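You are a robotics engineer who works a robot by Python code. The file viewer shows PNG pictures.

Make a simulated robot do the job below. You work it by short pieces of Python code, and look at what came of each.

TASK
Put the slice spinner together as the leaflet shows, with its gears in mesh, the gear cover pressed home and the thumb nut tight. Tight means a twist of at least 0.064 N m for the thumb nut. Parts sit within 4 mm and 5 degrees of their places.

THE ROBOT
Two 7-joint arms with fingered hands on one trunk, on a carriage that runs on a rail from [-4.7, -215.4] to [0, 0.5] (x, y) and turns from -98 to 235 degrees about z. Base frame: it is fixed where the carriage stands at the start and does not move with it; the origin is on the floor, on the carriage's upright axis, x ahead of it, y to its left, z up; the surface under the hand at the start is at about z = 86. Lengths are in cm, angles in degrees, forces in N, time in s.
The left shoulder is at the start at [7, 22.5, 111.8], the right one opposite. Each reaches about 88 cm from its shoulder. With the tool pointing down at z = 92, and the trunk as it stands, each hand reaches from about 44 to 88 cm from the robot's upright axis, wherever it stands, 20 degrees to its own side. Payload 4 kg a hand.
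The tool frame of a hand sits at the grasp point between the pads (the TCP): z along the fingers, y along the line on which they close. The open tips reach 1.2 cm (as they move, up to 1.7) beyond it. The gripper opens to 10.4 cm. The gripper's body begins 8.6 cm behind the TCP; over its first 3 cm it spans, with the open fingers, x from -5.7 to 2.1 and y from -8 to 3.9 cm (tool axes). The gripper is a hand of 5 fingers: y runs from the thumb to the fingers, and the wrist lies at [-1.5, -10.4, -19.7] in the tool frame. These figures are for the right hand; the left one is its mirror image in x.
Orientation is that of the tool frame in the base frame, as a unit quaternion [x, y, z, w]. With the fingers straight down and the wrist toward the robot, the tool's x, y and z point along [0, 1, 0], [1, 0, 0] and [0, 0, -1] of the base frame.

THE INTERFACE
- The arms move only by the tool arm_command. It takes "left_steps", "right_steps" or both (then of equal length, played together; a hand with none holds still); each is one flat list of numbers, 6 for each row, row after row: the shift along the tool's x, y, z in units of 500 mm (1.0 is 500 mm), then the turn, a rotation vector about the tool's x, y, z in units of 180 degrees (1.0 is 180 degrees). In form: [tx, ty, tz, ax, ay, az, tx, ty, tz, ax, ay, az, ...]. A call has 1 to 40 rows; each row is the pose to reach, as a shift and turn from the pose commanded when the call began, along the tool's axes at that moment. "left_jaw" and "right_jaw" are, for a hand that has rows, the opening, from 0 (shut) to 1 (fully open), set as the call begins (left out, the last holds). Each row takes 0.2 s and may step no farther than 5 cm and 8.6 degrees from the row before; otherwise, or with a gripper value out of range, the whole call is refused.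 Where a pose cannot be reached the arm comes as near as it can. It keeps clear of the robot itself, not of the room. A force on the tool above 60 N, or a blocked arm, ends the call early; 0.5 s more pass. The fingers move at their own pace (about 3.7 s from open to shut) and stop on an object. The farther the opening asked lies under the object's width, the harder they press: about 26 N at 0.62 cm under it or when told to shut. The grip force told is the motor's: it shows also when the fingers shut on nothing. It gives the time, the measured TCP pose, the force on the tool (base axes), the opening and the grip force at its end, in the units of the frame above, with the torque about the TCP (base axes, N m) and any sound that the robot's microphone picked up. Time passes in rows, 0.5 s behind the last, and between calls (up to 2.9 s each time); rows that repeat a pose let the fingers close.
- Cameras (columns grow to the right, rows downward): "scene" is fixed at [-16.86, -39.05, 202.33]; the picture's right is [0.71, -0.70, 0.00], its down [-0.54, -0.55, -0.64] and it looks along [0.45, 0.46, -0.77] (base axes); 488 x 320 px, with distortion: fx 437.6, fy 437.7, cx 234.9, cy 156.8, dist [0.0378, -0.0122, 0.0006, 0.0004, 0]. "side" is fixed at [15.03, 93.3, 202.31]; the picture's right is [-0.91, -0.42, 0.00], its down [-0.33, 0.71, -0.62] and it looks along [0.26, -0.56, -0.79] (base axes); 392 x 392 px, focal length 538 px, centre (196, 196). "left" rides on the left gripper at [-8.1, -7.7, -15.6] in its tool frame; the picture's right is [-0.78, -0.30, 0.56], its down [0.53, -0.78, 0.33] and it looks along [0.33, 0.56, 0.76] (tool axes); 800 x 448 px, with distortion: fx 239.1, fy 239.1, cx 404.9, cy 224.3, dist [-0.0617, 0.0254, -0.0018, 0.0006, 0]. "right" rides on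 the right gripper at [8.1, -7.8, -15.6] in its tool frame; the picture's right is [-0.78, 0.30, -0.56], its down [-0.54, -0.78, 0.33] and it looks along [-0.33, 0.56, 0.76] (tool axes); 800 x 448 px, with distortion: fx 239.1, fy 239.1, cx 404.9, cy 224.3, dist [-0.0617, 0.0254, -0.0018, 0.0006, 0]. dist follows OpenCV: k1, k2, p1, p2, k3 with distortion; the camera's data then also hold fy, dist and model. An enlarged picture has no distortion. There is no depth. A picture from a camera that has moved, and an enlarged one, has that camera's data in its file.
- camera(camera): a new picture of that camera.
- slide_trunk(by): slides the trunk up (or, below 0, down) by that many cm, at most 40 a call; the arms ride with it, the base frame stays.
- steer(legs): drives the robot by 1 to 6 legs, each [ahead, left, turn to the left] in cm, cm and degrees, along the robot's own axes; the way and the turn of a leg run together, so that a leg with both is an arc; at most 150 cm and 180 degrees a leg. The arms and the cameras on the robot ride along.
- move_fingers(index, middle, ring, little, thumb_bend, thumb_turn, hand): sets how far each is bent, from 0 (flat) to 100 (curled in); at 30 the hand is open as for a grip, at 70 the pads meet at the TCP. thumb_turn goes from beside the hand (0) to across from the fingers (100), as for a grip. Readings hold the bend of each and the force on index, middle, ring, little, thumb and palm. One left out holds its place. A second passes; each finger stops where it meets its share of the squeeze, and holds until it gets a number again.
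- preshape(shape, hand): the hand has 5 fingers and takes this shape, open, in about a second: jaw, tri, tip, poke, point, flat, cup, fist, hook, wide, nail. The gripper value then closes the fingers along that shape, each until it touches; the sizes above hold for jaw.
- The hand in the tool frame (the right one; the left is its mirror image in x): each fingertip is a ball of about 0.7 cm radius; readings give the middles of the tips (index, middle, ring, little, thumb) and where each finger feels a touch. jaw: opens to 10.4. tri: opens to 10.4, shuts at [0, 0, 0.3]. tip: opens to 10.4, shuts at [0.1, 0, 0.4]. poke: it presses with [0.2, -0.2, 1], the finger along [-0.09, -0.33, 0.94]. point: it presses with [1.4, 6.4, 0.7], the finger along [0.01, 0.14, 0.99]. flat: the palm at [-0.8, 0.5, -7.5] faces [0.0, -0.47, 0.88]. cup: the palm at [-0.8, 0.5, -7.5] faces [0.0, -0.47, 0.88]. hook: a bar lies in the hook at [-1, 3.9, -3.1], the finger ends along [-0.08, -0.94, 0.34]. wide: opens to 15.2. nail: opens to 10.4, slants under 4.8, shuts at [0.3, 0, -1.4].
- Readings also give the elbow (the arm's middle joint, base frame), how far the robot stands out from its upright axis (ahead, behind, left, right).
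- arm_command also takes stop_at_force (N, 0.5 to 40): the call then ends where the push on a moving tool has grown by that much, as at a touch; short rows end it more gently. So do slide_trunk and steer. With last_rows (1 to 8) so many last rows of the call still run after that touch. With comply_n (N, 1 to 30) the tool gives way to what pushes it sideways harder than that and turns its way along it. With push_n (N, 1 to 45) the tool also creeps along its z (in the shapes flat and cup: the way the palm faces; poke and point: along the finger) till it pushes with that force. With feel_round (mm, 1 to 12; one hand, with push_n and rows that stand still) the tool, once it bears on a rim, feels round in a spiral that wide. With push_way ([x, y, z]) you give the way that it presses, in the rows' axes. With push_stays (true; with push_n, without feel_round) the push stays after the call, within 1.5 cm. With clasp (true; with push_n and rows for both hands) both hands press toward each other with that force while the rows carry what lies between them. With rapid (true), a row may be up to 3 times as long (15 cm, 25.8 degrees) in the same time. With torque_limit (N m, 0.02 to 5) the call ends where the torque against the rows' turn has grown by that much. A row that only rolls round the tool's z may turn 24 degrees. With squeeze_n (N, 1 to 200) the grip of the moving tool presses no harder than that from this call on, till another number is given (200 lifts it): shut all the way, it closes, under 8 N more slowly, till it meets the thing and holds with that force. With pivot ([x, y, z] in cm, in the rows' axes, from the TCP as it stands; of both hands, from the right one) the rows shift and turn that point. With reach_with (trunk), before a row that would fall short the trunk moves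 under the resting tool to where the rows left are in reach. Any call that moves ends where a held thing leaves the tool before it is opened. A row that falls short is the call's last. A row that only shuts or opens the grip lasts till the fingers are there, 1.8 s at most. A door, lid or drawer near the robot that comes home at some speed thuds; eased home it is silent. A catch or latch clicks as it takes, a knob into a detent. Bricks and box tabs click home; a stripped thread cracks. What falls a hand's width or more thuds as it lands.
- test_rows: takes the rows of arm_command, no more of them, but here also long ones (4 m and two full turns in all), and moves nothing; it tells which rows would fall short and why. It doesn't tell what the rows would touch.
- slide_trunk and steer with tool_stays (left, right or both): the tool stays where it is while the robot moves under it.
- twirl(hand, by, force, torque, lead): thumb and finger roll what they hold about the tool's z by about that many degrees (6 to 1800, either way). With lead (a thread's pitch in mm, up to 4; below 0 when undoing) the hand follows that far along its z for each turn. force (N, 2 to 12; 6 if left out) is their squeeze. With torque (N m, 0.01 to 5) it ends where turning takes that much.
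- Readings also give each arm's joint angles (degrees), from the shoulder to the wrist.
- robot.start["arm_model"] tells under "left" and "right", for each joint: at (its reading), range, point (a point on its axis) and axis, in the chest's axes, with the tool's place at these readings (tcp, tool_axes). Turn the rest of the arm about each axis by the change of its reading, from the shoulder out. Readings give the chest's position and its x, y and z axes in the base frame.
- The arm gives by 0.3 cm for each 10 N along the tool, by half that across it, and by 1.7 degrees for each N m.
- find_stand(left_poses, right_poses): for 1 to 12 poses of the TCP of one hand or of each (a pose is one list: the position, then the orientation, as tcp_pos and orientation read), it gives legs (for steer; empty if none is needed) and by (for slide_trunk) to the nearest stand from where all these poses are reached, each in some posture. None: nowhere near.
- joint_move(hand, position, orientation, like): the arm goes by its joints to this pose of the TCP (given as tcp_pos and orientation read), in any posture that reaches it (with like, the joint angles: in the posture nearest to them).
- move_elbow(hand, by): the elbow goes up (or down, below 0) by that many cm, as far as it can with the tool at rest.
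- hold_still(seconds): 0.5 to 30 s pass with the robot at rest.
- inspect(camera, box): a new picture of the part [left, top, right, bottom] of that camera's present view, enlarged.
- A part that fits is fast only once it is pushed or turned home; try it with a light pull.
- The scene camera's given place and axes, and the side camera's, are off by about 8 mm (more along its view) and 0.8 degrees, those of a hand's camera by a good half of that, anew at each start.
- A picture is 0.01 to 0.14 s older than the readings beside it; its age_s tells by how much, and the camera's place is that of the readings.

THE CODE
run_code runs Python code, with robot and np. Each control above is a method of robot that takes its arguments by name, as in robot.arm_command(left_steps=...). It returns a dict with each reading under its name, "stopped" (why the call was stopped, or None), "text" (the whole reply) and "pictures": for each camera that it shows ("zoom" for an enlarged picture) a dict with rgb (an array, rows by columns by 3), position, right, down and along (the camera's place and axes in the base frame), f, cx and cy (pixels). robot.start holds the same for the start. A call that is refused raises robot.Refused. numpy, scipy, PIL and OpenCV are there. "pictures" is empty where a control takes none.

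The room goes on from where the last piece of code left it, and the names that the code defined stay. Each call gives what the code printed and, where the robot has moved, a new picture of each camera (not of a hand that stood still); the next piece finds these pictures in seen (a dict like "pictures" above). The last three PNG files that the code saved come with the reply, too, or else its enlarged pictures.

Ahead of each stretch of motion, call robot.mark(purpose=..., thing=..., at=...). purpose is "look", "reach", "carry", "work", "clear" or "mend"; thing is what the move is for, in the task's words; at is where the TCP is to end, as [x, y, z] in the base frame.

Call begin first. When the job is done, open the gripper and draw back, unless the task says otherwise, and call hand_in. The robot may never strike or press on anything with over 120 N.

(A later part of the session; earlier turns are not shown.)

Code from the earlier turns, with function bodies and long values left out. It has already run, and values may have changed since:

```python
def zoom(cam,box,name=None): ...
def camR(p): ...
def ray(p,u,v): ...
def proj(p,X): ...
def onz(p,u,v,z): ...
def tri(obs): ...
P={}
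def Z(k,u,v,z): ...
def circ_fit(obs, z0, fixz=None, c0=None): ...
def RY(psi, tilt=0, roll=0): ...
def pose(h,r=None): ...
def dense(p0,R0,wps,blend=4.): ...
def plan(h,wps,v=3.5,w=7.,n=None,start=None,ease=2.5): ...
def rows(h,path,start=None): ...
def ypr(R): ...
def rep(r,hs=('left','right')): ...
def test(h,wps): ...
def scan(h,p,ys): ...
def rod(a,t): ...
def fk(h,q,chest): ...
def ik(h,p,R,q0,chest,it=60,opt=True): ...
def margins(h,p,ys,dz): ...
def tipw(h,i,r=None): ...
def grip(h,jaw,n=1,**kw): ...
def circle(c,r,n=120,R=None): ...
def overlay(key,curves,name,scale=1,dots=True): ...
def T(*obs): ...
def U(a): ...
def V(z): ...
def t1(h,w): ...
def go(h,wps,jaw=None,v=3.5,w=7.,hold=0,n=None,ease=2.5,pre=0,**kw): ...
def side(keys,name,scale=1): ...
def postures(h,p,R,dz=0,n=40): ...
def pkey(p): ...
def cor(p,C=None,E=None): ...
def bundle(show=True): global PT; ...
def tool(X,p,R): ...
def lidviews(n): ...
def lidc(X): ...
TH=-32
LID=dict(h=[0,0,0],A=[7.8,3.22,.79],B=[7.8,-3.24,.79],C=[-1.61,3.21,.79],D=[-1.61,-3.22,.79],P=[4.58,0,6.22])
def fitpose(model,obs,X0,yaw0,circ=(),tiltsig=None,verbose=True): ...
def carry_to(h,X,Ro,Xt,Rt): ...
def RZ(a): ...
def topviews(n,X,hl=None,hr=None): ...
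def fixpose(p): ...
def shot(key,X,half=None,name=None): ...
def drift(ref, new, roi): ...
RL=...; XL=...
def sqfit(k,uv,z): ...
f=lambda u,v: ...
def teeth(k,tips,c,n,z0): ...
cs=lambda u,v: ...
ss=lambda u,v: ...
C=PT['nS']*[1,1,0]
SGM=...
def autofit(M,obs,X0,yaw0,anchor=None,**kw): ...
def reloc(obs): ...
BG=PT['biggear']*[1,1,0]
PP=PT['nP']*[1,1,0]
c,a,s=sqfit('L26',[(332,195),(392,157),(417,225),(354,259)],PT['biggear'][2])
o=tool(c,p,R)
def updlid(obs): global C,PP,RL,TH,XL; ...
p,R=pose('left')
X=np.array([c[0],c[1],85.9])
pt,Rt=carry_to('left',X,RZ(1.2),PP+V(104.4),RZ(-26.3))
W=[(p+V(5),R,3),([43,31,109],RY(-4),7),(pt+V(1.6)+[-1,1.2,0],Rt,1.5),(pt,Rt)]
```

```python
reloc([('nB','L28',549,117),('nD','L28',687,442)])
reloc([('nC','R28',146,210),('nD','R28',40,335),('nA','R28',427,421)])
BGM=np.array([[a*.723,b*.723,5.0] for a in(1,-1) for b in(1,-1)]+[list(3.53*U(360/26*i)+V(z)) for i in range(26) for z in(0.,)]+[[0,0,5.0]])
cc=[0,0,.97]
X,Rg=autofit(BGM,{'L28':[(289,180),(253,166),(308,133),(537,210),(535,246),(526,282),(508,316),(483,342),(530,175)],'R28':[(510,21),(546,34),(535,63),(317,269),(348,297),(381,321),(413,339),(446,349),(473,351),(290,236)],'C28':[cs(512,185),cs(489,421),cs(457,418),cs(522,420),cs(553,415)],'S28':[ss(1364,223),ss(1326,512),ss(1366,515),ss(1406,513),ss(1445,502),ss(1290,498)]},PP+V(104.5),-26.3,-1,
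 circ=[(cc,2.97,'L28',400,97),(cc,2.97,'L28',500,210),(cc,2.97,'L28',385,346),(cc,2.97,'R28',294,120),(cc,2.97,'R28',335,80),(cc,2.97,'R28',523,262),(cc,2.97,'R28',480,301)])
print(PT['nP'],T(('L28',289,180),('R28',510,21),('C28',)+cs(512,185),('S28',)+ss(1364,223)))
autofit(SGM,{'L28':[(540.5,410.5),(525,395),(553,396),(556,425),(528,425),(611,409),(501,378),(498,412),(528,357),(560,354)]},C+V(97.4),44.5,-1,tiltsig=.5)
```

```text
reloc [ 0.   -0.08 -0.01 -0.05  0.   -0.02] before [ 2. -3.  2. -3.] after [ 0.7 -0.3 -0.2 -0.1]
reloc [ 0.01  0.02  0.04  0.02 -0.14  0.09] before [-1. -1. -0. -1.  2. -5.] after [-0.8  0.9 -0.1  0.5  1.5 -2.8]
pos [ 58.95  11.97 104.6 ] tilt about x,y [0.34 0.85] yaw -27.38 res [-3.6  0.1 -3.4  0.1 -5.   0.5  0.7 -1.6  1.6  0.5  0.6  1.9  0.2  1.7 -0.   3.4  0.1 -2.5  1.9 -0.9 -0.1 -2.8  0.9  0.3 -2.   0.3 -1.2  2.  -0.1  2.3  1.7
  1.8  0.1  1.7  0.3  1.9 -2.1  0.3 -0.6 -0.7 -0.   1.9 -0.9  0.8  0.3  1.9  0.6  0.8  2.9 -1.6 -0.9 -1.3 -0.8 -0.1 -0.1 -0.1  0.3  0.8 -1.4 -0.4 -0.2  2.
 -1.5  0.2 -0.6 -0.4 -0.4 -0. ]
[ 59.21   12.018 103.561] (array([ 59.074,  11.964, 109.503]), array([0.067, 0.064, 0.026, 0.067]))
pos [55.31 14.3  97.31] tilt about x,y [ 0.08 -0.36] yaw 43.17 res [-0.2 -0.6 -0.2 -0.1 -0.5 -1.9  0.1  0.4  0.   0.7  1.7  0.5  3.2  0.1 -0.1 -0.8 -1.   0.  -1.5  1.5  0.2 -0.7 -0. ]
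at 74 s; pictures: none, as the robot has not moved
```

```python
p1,R1=carry_to('left',X,Rg,PP+V(103.9),RZ(-25.2))
r=go('left',[(p1,R1,.15),(p1-V(4.4),R1)],v=0.45,ease=1,stop_at_force=3)
topviews(29,(PP+C)/2+V(100),100,80)
```

```text
t 76.9 stopped: None chest [0.03, -0.07, 111.81]
   left_touch [[-0.1, 0.74, 0.39], None, None, None, [-0.03, -0.84, 0.31]]
   left joints allow a turn about the tool's z of [120.0, -160.0]
  left [59.2, 12.0, 103.93] [-24.24  -0.63   0.14] F [-0.6, 0.9, -0.7] M [-0.03, 0.0, -0.02] gap 1.02 grip 10.4 tip
    ff [9.3, 0.0, 0.0, 0.1, 9.0, 0.0] tips [[-0.03, 1.2, 0.43], [0.77, -0.16, -5.8], [2.46, -0.41, -6.56], [3.74, -0.53, -7.06], [-0.08, -1.23, 0.24]] q [98.3, 42.3, -80.8, 101.4, 76.8, -72.8, 37.3] elbow [33.29, 43.7, 115.83]
at 77 s; pictures: scene, left, side, a.png, b.png, c.png
```

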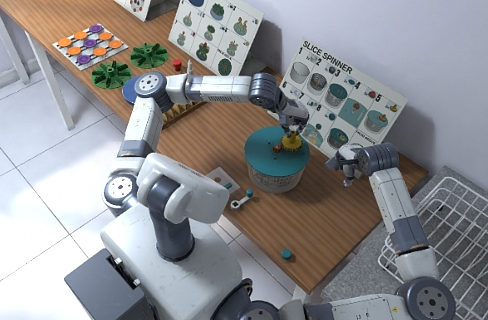

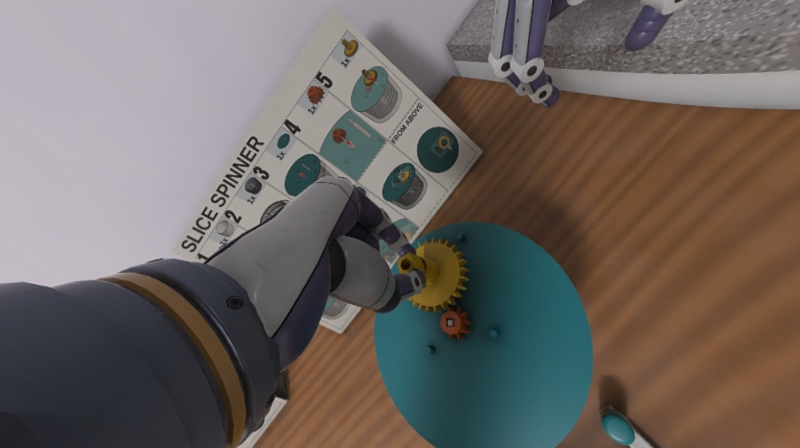

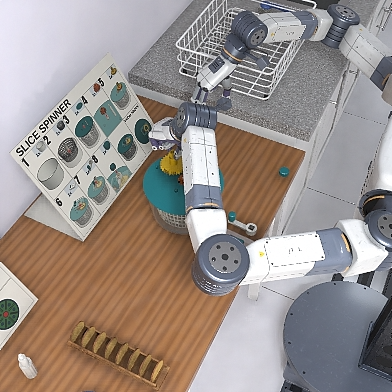

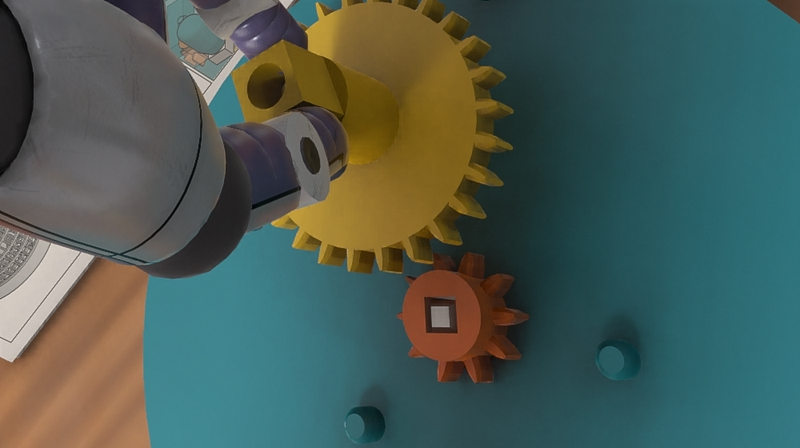

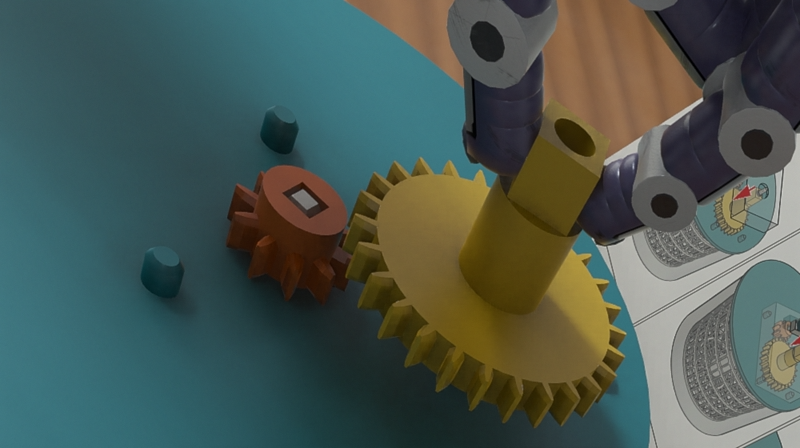

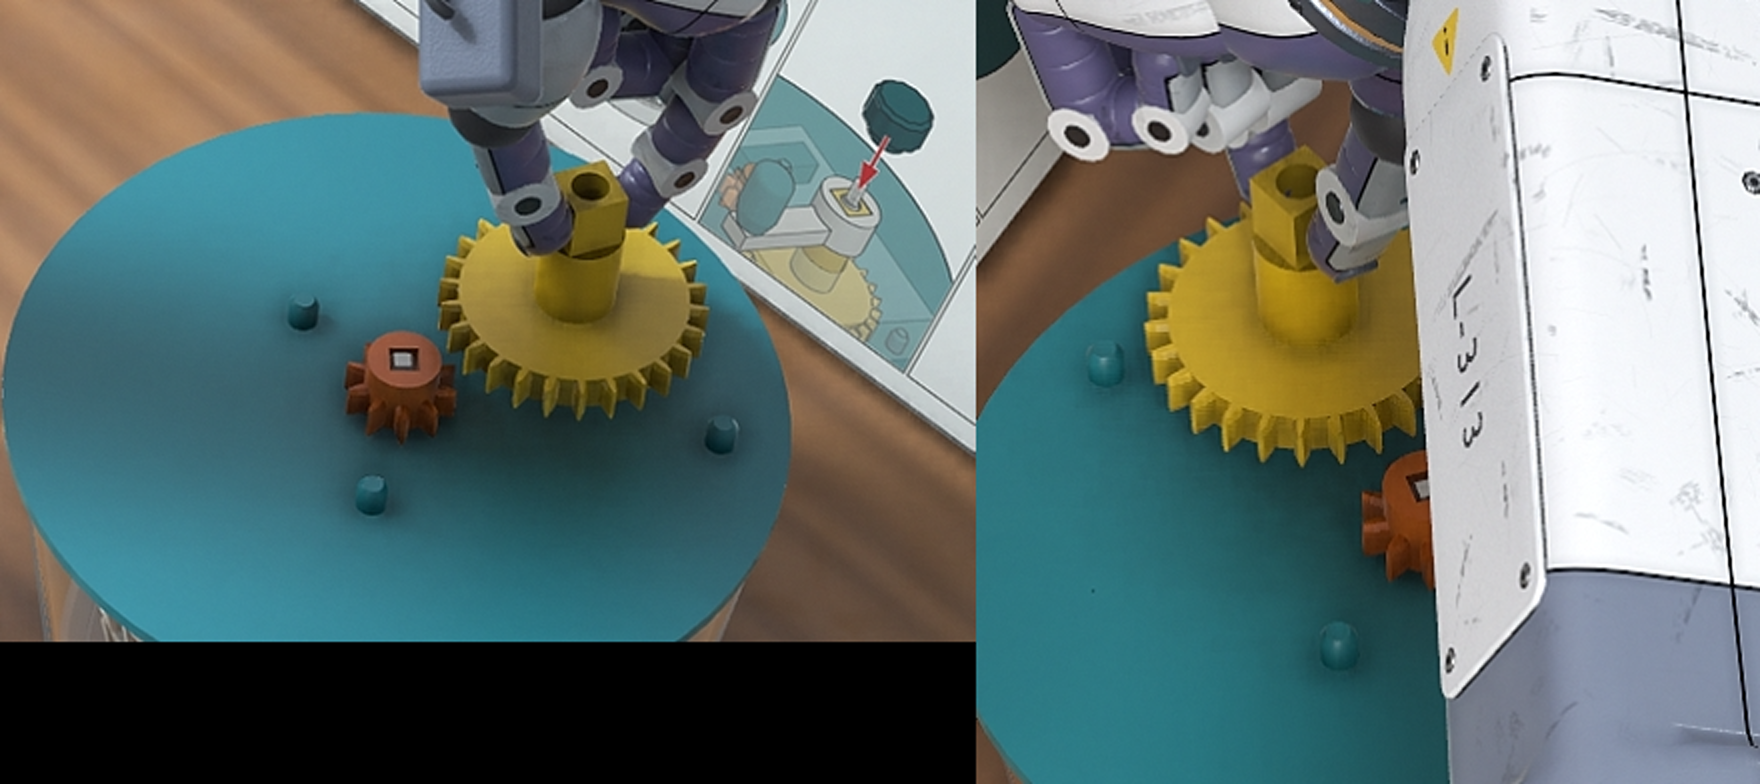

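```python
def ang(X,c): d=np.array(X)-c; return round(float(np.degrees(np.arctan2(d[1],d[0]))),1),round(float(np.hypot(*d[:2])),2)
reloc([('nC','L29',355,426),('nD','L29',611,360)])
print('big',[ang(Z('L29',u,v,99.25),PP) for u,v in[(369,273),(401,272),(433,263)]],'small',[ang(Z('L29',u,v,98.35),PP) for u,v in[(435,254),(467,252)]])
p,R=pose('left')
r=go('left',[(p-V(2.4),R)],v=0.3,ease=1,stop_at_force=3.5)
topviews(30,(PP+C)/2+V(99),80,80)
```

```text
reloc [-0.08 -0.02 -0.03 -0.02  0.02 -0.01] before [3. 1. 4. 3.] after [ 0.2 -0.4  0.2  0.5]
big [(125.9, 3.47), (140.0, 3.44), (154.1, 3.45)] small [(149.9, 3.09), (163.5, 3.39)]
t 79.7 stopped: stopped in row 9 (left hand): the force on the tool changed by as much as was asked; the commanded pose now lies on the row's line, as far along as the tool got chest [0.02, -0.07, 111.81]
   left_touch [[-0.05, 0.71, 0.45], None, None, None, [-0.06, -0.78, 0.3]]
   left joints allow a turn about the tool's z of [130.0, -170.0]
   stopped in row 9 (left hand) the force on the tool changed by as much as was asked; the commanded pose now lies on the row's line, as far along as the tool got
  left [59.17, 11.96, 102.08] [-24.08  -0.63   0.14] F [0.1, 0.1, 0.5] M [-0.04, -0.02, -0.01] gap 1.02 grip 10.5 tip
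    ff [9.4, 0.0, 0.0, 0.0, 9.4, 0.1] tips [[-0.03, 1.2, 0.43], [0.77, -0.16, -5.8], [2.46, -0.41, -6.56], [3.74, -0.53, -7.06], [-0.08, -1.23, 0.24]] q [96.2, 42.7, -81.4, 102.6, 74.6, -71.2, 38.3] elbow [33.04, 44.12, 114.99]
at 80 s; pictures: scene, left, side, a.png, b.png, c.png
```

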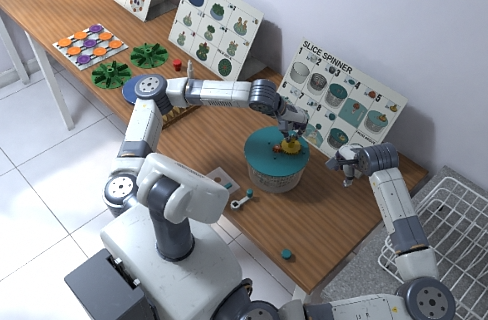

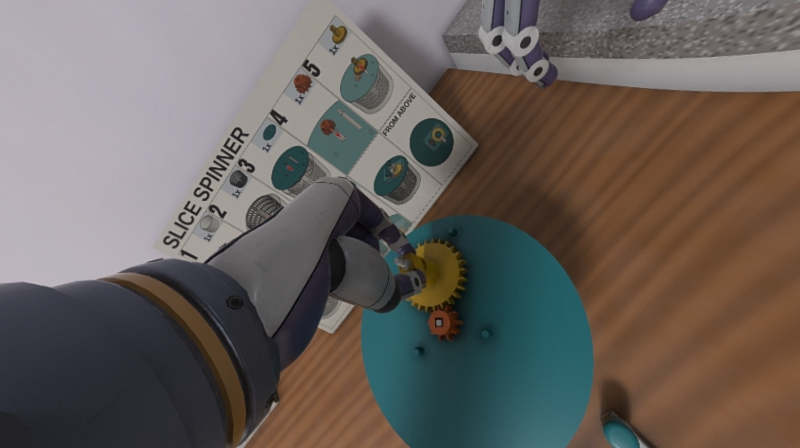

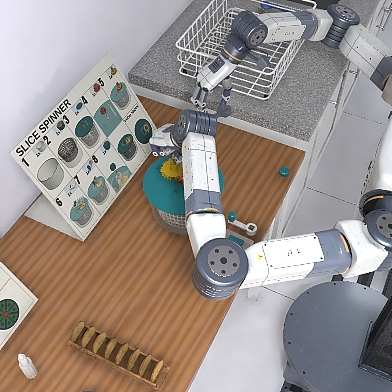

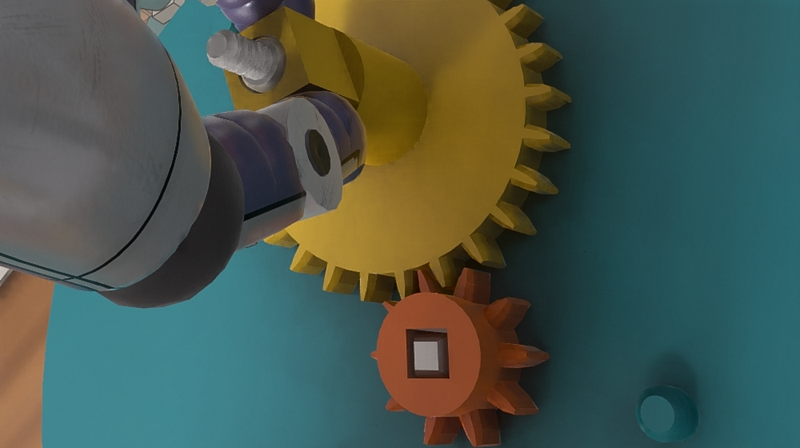

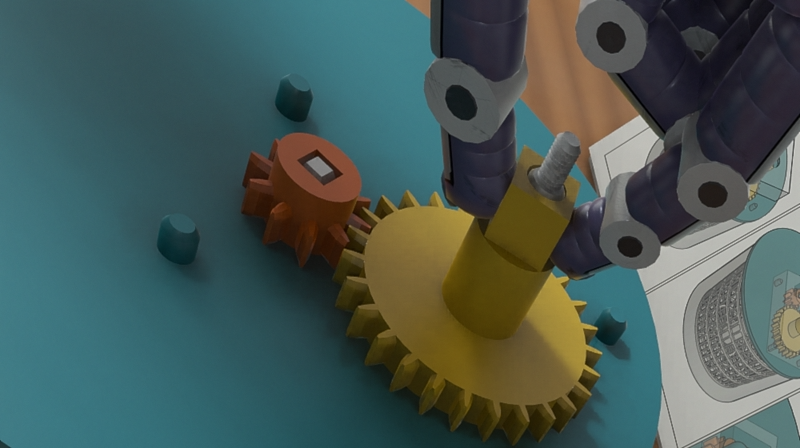

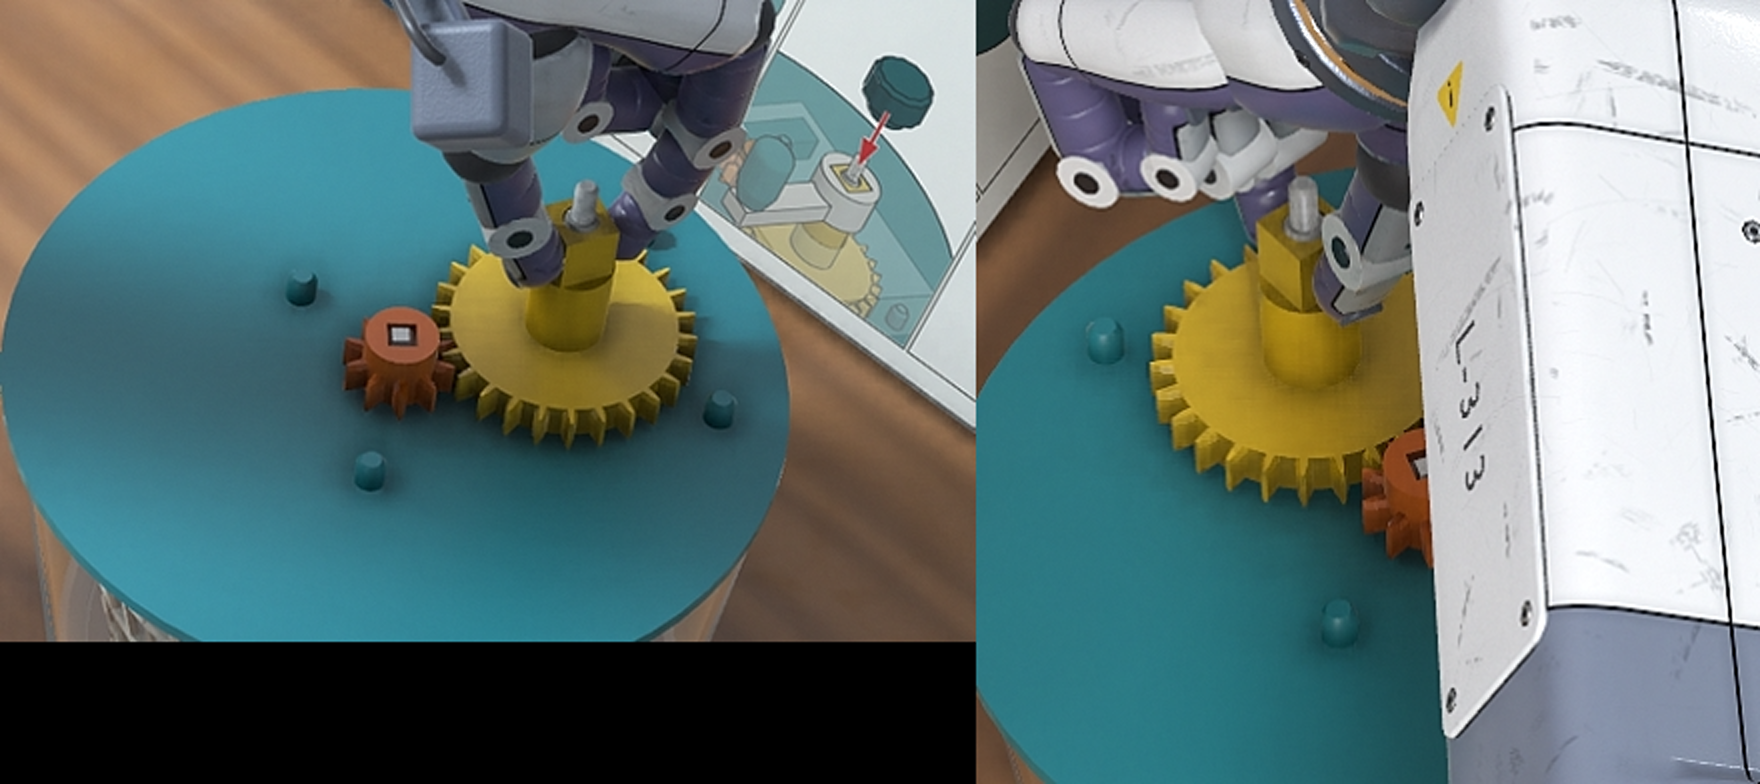

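```python
p,R=pose('left')
robot.mark(purpose='clear',thing='big gear',at=[50,39,102])
r=go('left',[(p+V(5.5),R,2.5),([50,39,102],RY(-50))],jaw=0.32,pre=1,v=3.2,ease=3)
shot('L31',[38.4,22.5,87.5],100,'a.png');shot('R31',[38.4,22.5,87.5],100,'b.png');shot('C31',[38.4,19.5,87.5]);shot('S31',[38.4,19.5,87.5]);side(['C31','S31'],'c.png',2)
for k in('L31','R31'): print(proj(cor(P[k]),[PT[n] for n in('coverhole','covc1','covc2','covc4','crankhub')]).round(0).tolist())
```

```text
t 84.0 stopped: None chest [0.04, 0.05, 112.05]
   left joints allow a turn about the tool's z of [140.0, -200.0]
  left [50.02, 38.93, 101.88] [-49.76  -0.54  -0.2 ] F [-0.3, 0.0, 0.6] M [-0.03, 0.02, -0.03] gap 3.31 grip 0.0 tip
    ff [0.0, 0.0, 0.1, 0.1, 0.1, 0.0] tips [[0.02, 2.41, 0.41], [0.94, -0.41, -4.72], [2.54, -0.71, -5.66], [3.74, -0.79, -6.16], [0.05, -2.53, 0.3]] q [87.7, 80.3, -71.2, 98.3, 111.5, -74.1, -31.5] elbow [14.59, 55.78, 112.4]
[[391.0, 262.0], [202.0, 375.0], [281.0, 71.0], [555.0, 411.0], [521.0, -46.0]]
[[378.0, 164.0], [564.0, 135.0], [535.0, 386.0], [202.0, 9.0], [249.0, 446.0]]
at 84 s; pictures: scene, left, side, a.png, b.png, c.png
```

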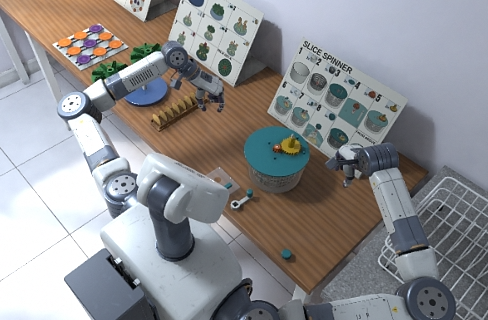

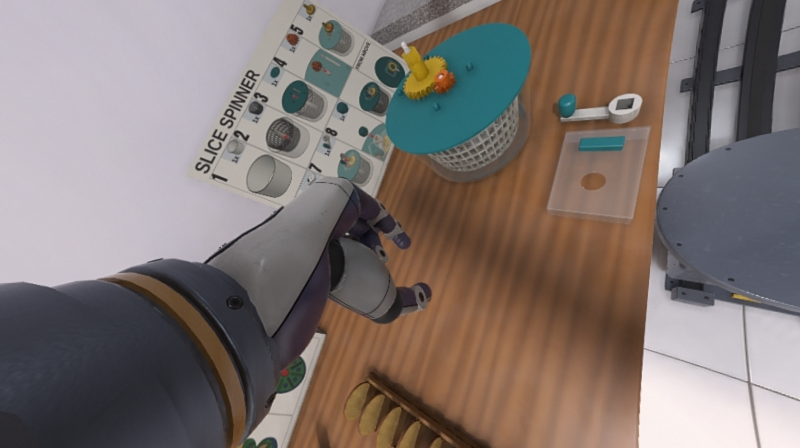

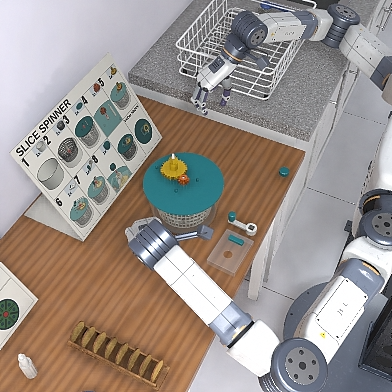

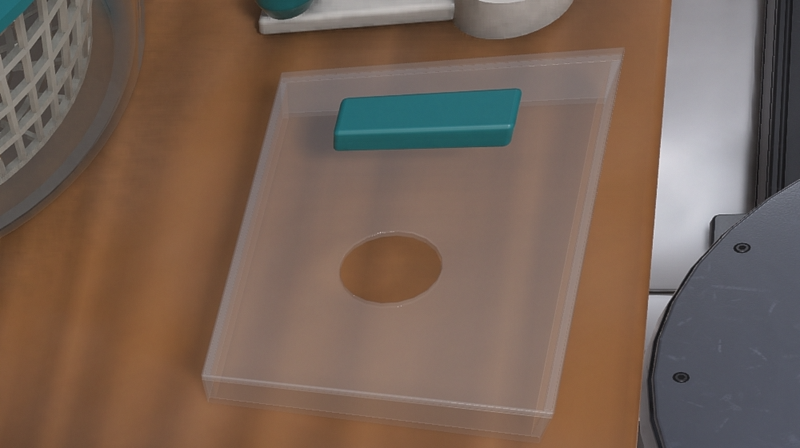

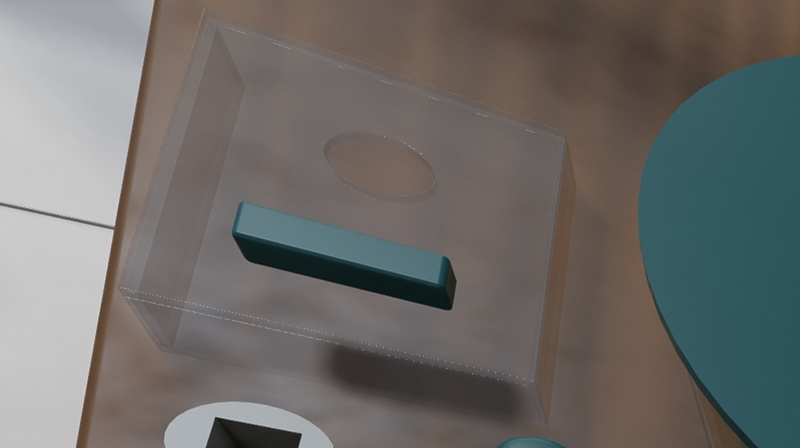

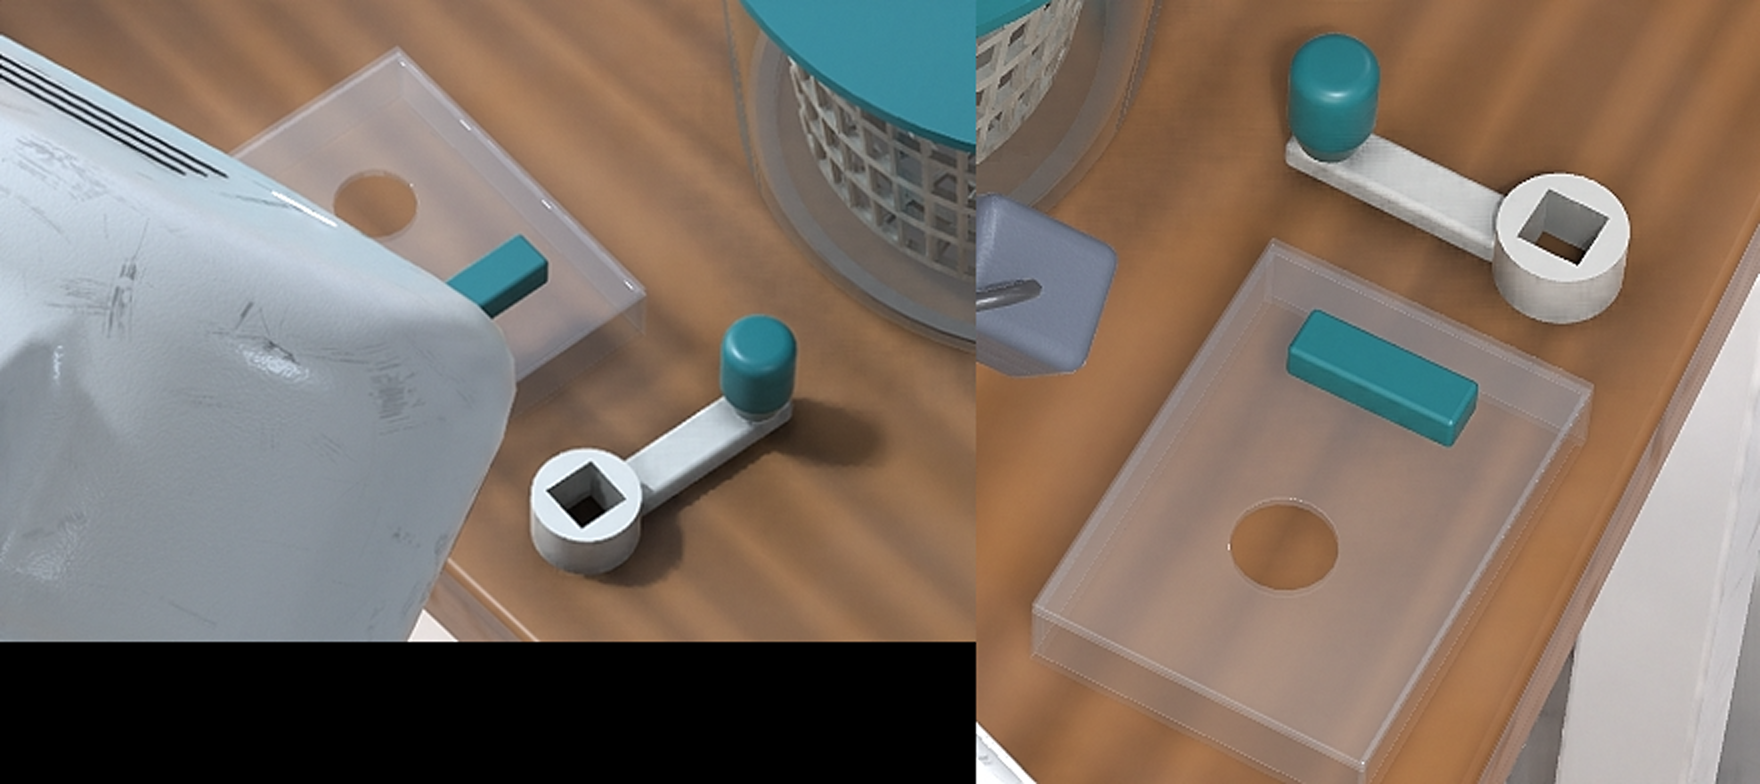

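```python
reloc([('coverhole','L31',391,267),('covc1','L31',201,377),('covc2','L31',282,71)]);reloc([('coverhole','R31',379.5,164),('covc1','R31',567,133),('covc2','R31',535,386)])
K={}
for n,o in dict(c1=[('L31',201,377),('R31',567,133),('C31',)+cs(398,46),('S31',)+ss(1031,604)],c2=[('L31',282,71),('R31',535,386),('C31',)+cs(646,294),('S31',)+ss(1274,238)],c3=[('L31',625,47),('R31',119,289),('S31',)+ss(1594,384)],c4=[('L31',554,417),('R31',205,8),('S31',)+ss(1364,767)],
 b1=[('L31',208,403),('S31',)+ss(1031,654),('R31',577,188)],b2=[('R31',548,429),('C31',)+cs(643,336)],b3=[('R31',162,350),('S31',)+ss(1587,440)],
 h=[('L31',391,267),('R31',379.5,164),('C31',)+cs(375,203),('S31',)+ss(1284,544)],
 g1=[('L31',333,133),('R31',448,256),('C31',)+cs(521,233),('S31',)+ss(1287,347)],g2=[('L31',341,98),('R31',440,286),('C31',)+cs(548,261),('S31',)+ss(1312,308)],g3=[('L31',522,88),('R31',231,233),('S31',)+ss(1479,383)],g4=[('L31',516,127),('R31',240,201),('S31',)+ss(1455,424)],
 hub=[('C31',)+cs(586,494),('S31',)+ss(1563,227)],knob=[('C31',)+cs(760,337),('S31',)+ss(1334,62)]).items():
    K[n],e=T(*o);print(n,K[n].round(2),e)
cc=(K['c1']+K['c2']+K['c3']+K['c4'])/4; d=K['c1']+K['c4']-K['c2']-K['c3']; ca=np.degrees(np.arctan2(d[1],d[0]));print(cc,ca)
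for n in K: print(n,RZ(-ca).apply(K[n]-[cc[0],cc[1],85.9]).round(2))
CC=cc*[1,1,0]; CT=C+3.1*U(TH)
print(t1('right',[([43,4,104],RY(65)),(CC+V(97),RY(ca)),(CC+V(87.3),RY(ca)),(CC+V(104),RY(ca)),([46,17,108],RY(25)),(CT+V(107),RY(TH)),(CT+V(98.7),RY(TH))]))
shot('L31t',(C+PP)/2+V(99.5),None,'a.png');shot('R31t',(C+PP)/2+V(99),90,'b.png');shot('C31t',C+V(98));shot('S31t',C+V(98));side(['C31t','S31t'],'c.png',2)
```

```text
reloc [-0.02 -0.05 -0.01 -0.    0.04  0.13] before [-0. -5.  1. -2. -1. -0.] after [-0.1 -2.2  0.9  0.2 -0.5  1.4]
reloc [-0.    0.02 -0.01 -0.04  0.01  0.06] before [-1.  0. -3.  2. -0. -0.] after [ 0.2 -0.6 -1.4  1.5  0.9 -0.7]
c1 [42.75 27.69 88.  ] [0.035 0.017 0.022 0.029]
c2 [41.82 16.88 87.92] [0.038 0.033 0.045 0.045]
c3 [34.09 17.6  88.02] [0.033 0.028 0.058]
c4 [34.97 28.38 87.98] [0.021 0.024 0.043]
b1 [42.74 27.66 85.88] [0.073 0.07  0.016]
b2 [41.84 17.03 85.76] [0.013 0.013]
b3 [34.06 17.6  85.9 ] [0.053 0.053]
h [38.52 24.12 88.05] [0.017 0.035 0.051 0.023]
g1 [40.2  20.14 89.03] [0.047 0.015 0.027 0.045]
g2 [40.08 18.96 89.03] [0.062 0.057 0.014 0.018]
g3 [36.15 19.27 89.02] [0.04  0.017 0.054]
g4 [36.22 20.46 88.99] [0.04  0.036 0.064]
hub [36.27 13.66 87.56] [0.038 0.038]
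knob [42.07 13.03 89.57] [0.036 0.036]
[38.409 22.637 87.979] 85.19834662850046
c1 [ 5.4 -3.9  2.1]
c2 [-5.45 -3.88  2.02]
c3 [-5.38  3.88  2.12]
c4 [5.43 3.9  2.08]
b1 [ 5.37 -3.89 -0.02]
b2 [-5.3  -3.89 -0.14]
b3 [-5.38  3.91 -0.  ]
h [1.48 0.01 2.15]
g1 [-2.34 -1.99  3.13]
g2 [-3.52 -1.98  3.13]
g3 [-3.55  1.97  3.12]
g4 [-2.36  2.    3.09]
hub [-9.13  1.38  1.66]
knob [-9.27 -4.45  3.67]
every row is in reach
at 84 s; pictures: scene, side, a.png, b.png, c.png
```

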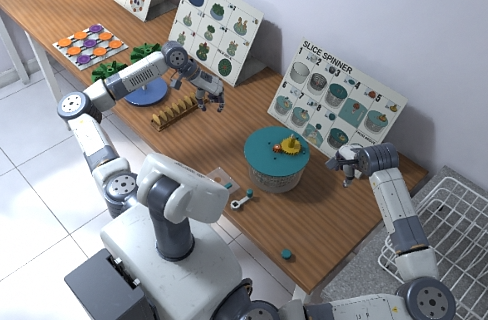

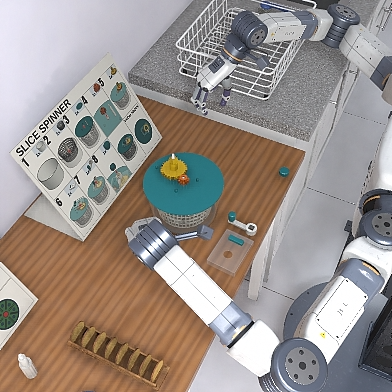

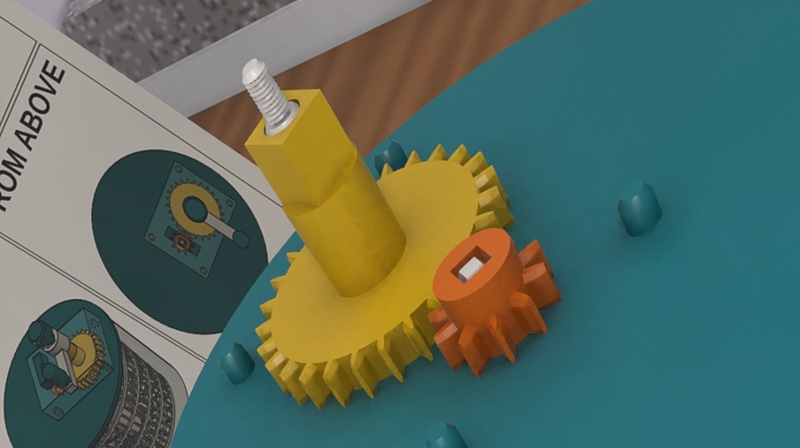

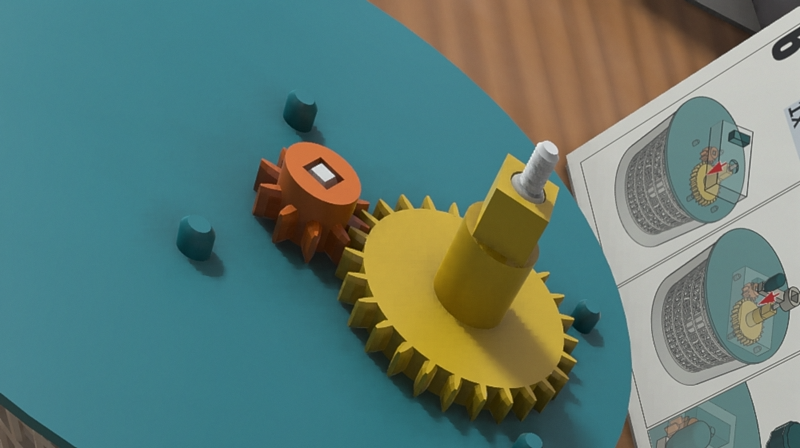

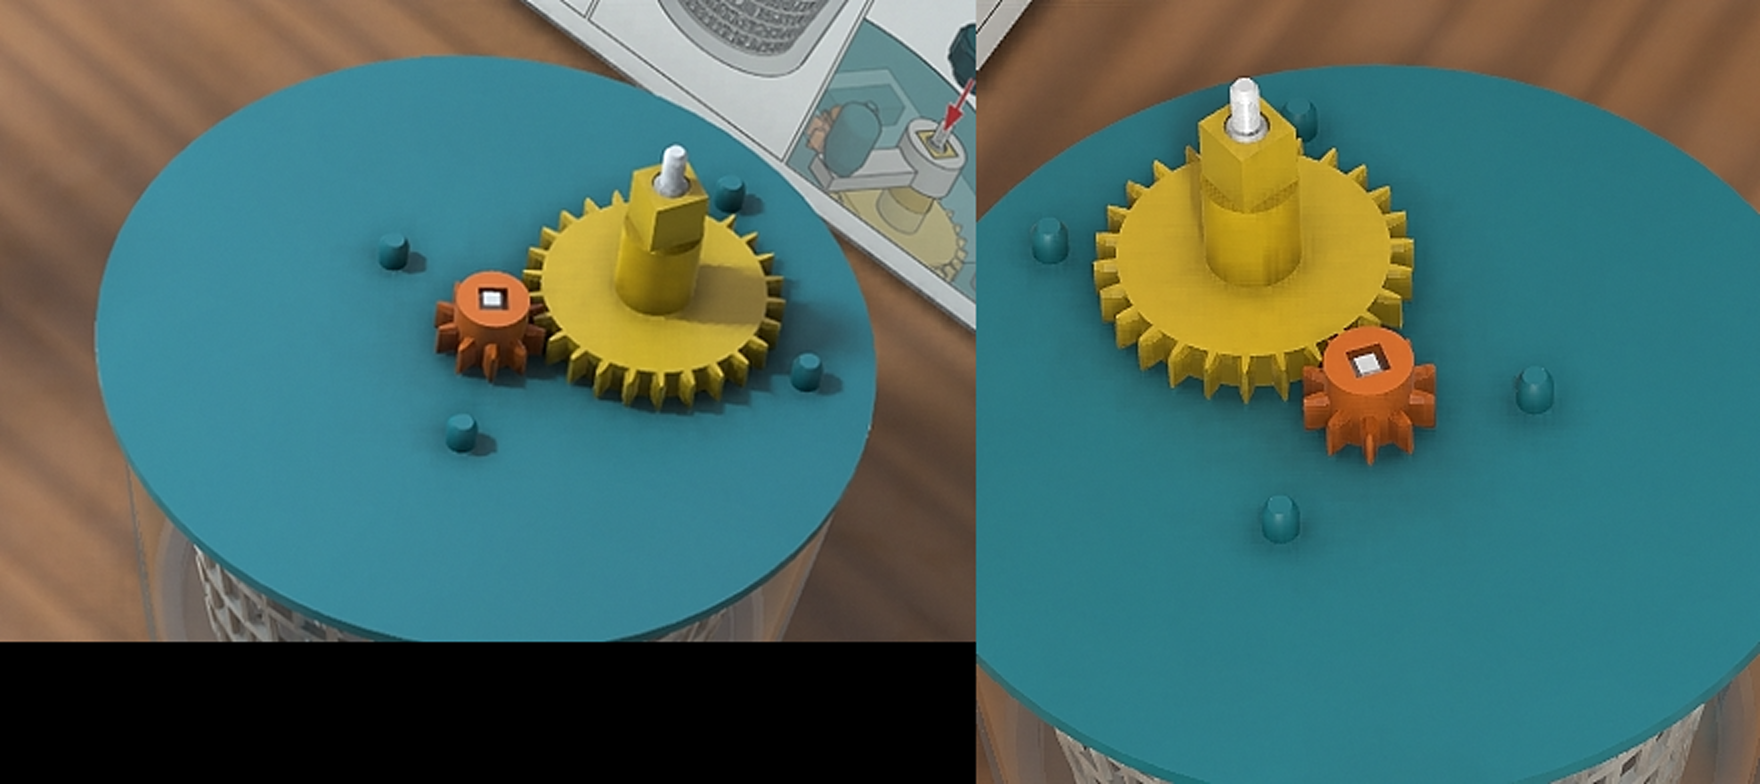

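```python
reloc([('leafBL','R31t',566,156),('coverhole','R31',379.5,164),('covc2','R31',535,386)])
updlid([('P','C31t')+cs(675,152),('A','C31t')+cs(733,182),('B','C31t')+cs(809,360),('C','C31t')+cs(394,240),('D','C31t')+cs(462,421),('P','S31t')+ss(1243,86),('A','S31t')+ss(1048,225),('C','S31t')+ss(1280,505),('D','S31t')+ss(1535,374),('P','R31t',549,148),('A','R31t',591,305),('C','R31t',304,96),('D','R31t',199,223),('B','R31t',531,441)])
print(proj(cor(P['L31t']),[PT[n] for n in('nP','nA','nB','nD')]))
robot.mark(purpose='reach',thing='gear cover',at=(CC+V(87.3)).tolist())
r=rep(robot.preshape(shape='wide',hand='right'),('right',))
r=go('right',[([42,6,104],RY(68),8),(CC+V(98),RY(ca),3.5),(CC+V(90.5),RY(ca))],jaw=0.79,ease=3.5,hold=1)
topviews(32,CC+V(88.5),120,150)
```

```text
reloc [-0.01 -0.01  0.01  0.01 -0.    0.02] before [ 0. -0. -1.  0. -0. -0.] after [ 0.3  0.1 -0.5  0.2  0.3 -0.2]
pos [55.3  14.46 97.33] tilt about x,y [0.01 0.03] yaw -31.55 res [ 0.2 -0.1 -1.  -0.1 -0.4  0.5  0.3 -0.3  0.2  0.2  0.6  0.1  0.7  0.8 -0.2 -0.5 -0.5  0.8  0.4 -0.3  0.6  0.3 -0.   0.2 -0.9  0.   1.3 -0.1  0.1  0.2  0. ]
[[247.818  57.522]
 [224.144 342.055]
 [382.647 137.175]
 [631.3   182.148]]
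t 84.8 stopped: None chest [0.04, 0.05, 112.05]
  right [57.07, -8.13, 104.02] [51.97  0.25  0.03] F [0.4, 0.3, -0.3] M [0.0, -0.03, 0.01] gap 14.84 grip 0.1 wide
    ff [0.1, 0.1, 0.0, 0.1, 0.0, 0.0] tips [[0.65, 8.26, -1.46], [-1.05, 8.05, -0.98], [-2.9, 7.78, -1.47], [-4.58, 6.97, -2.91], [-0.14, -8.14, -1.4]] q [93.2, 39.0, -74.4, 97.1, -89.6, 70.5, -172.7] elbow [34.43, -42.27, 113.93]
t 88.5 stopped: None chest [-0.04, -0.02, 112.0]
   right joints allow a turn about the tool's z of [90.0, 0.0]
  right [38.55, 22.65, 90.4] [85.19 -0.34  0.01] F [0.0, -0.2, -0.2] M [0.01, 0.02, 0.04] gap 11.89 grip 0.0 wide
    ff [0.0, 0.1, 0.0, 0.0, 0.0, 0.1] tips [[0.6, 6.7, -0.23], [-1.1, 6.72, -0.07], [-2.67, 6.74, -0.49], [-4.32, 6.42, -2.45], [-0.01, -6.84, -0.27]] q [84.4, -0.9, -87.8, 95.9, -103.6, 56.4, -166.2] elbow [40.71, -19.91, 108.8]
at 88 s; pictures: scene, right, side, a.png, b.png, c.png
```

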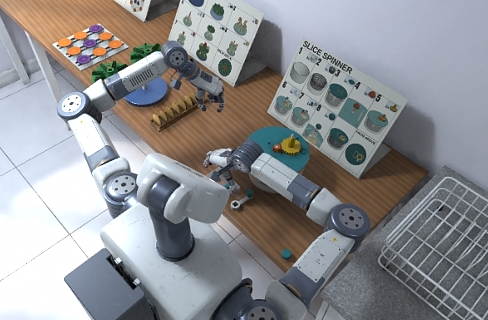

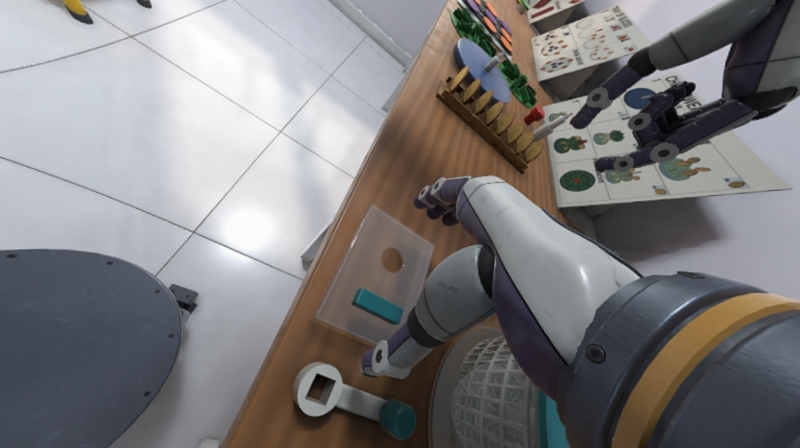

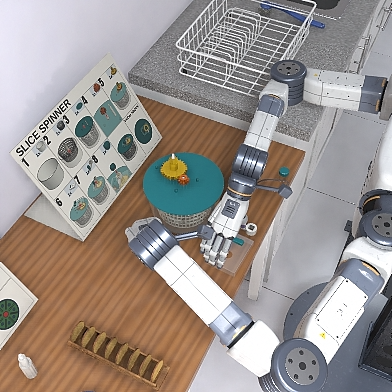

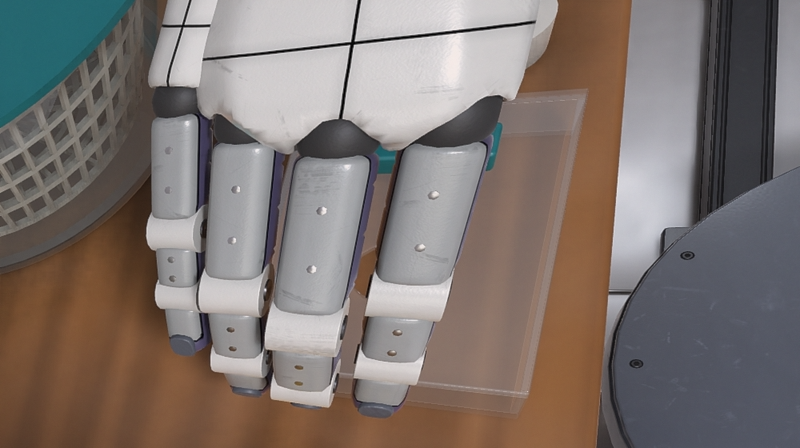

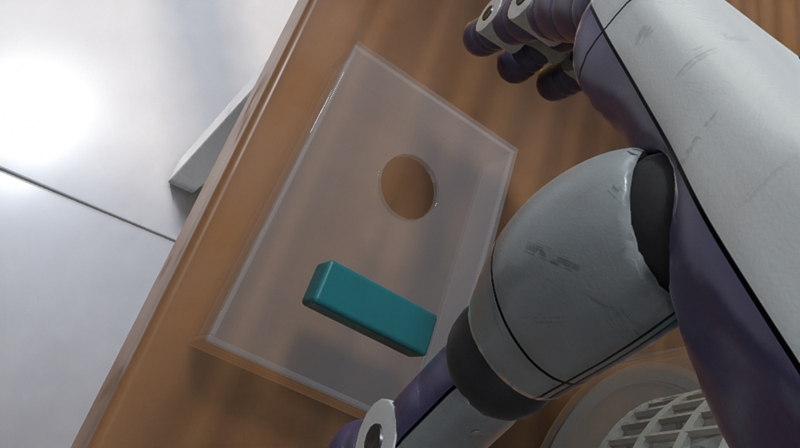

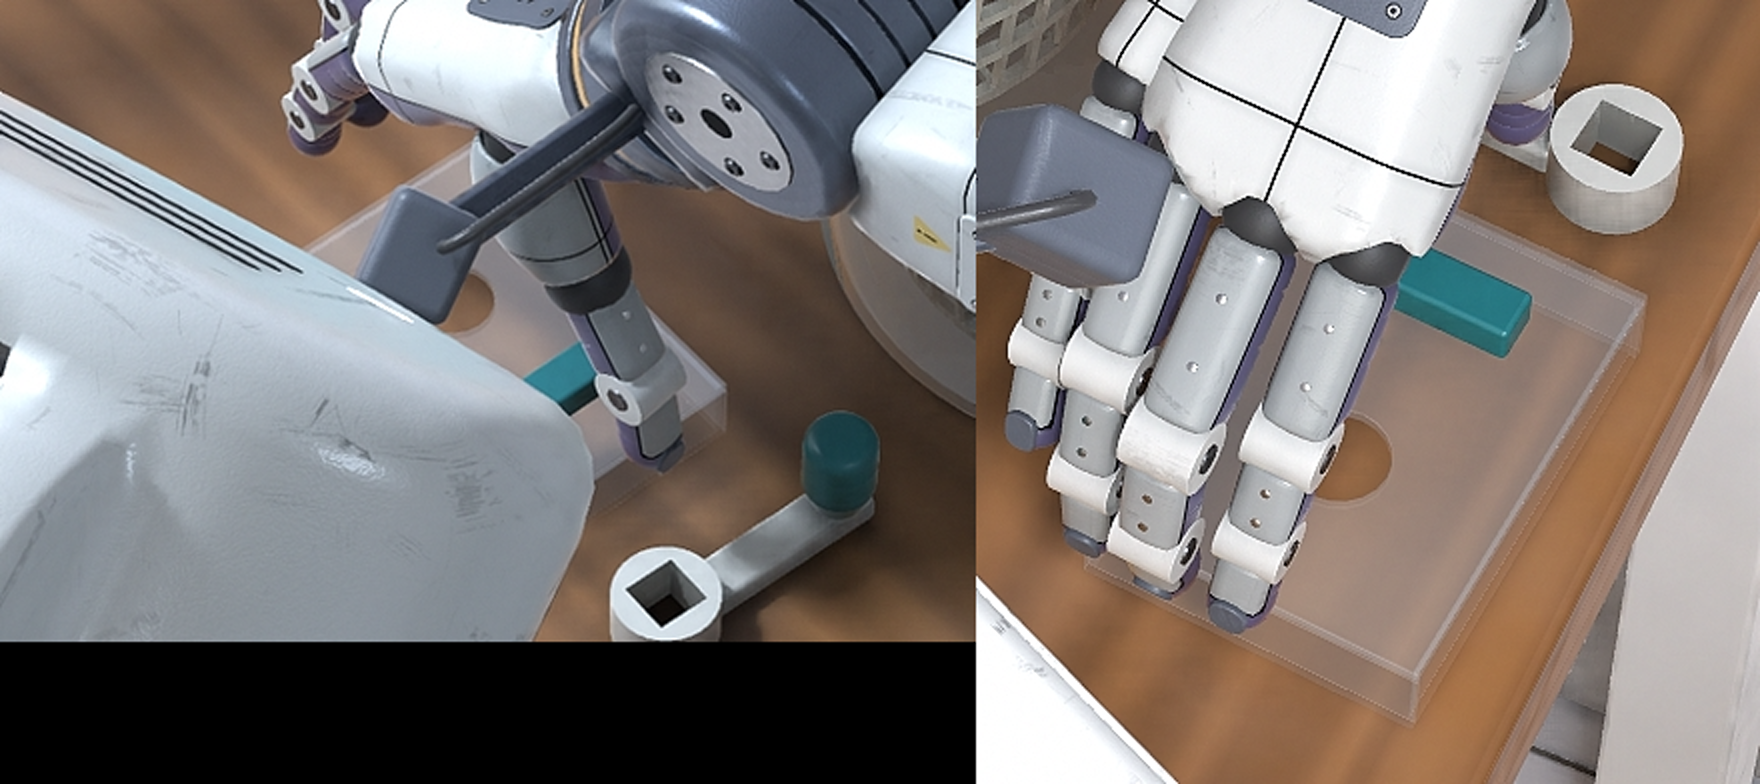

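```python
COV=dict(c1=[5.41,-3.89,2.1],c2=[-5.41,-3.89,2.1],c3=[-5.41,3.89,2.1],c4=[5.41,3.89,2.1],b1=[5.41,-3.89,0],b2=[-5.41,-3.89,0],b3=[-5.41,3.89,0],b4=[5.41,3.89,0],h=[1.48,0,2.1],g1=[-2.35,-1.99,3.12],g2=[-3.54,-1.99,3.12],g3=[-3.54,1.99,3.12],g4=[-2.35,1.99,3.12])
X,Rc=fitpose(COV,[('c4','R32',358,41),('c1','R32',519,149),('c3','R32',204,340),('b3','R32',189,344),('h','R32',410,186),('g4','R32',332,259),('g3','R32',315,303),('g1','R32',438,316),('g2','R32',426,357)],CC+V(85.9),ca,tiltsig=.3)
q=CC+0.3*U(ca+90)
r=go('right',[(q+V(89.3),RY(ca),.3),(q+V(87.25),RY(ca))],v=0.5,ease=1,stop_at_force=4)
shot('R33',CC+V(87.5),170,'a.png');shot('S33',CC+V(87.5),None,'b.png')
```

```text
pos [38.56 22.61 85.78] tilt about x,y [ 0.07 -0.  ] yaw 85.2 res [ 0.8 -0.3 -0.4  0.2  3.1  1.1 -1.  -0.2  0.   0.6 -1.8  0.7 -1.7 -3.4  0.7  0.9  0.9 -1.   0.2 -0.   0. ]
t 90.5 stopped: None chest [-0.04, -0.03, 112.0]
   right joints allow a turn about the tool's z of [90.0, 0.0]
  right [38.09, 22.68, 87.23] [85.07  0.35  0.1 ] F [-0.1, 0.9, -0.5] M [0.02, 0.01, 0.04] gap 11.89 grip 0.1 wide
    ff [0.0, 0.1, 0.0, 0.1, 0.0, 0.0] tips [[0.6, 6.7, -0.23], [-1.1, 6.72, -0.07], [-2.67, 6.74, -0.49], [-4.32, 6.42, -2.45], [-0.01, -6.84, -0.27]] q [82.0, -1.4, -90.6, 95.5, -106.6, 54.6, -165.4] elbow [40.55, -19.81, 107.2]
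at 90 s; pictures: scene, right, side, a.png, b.png
```

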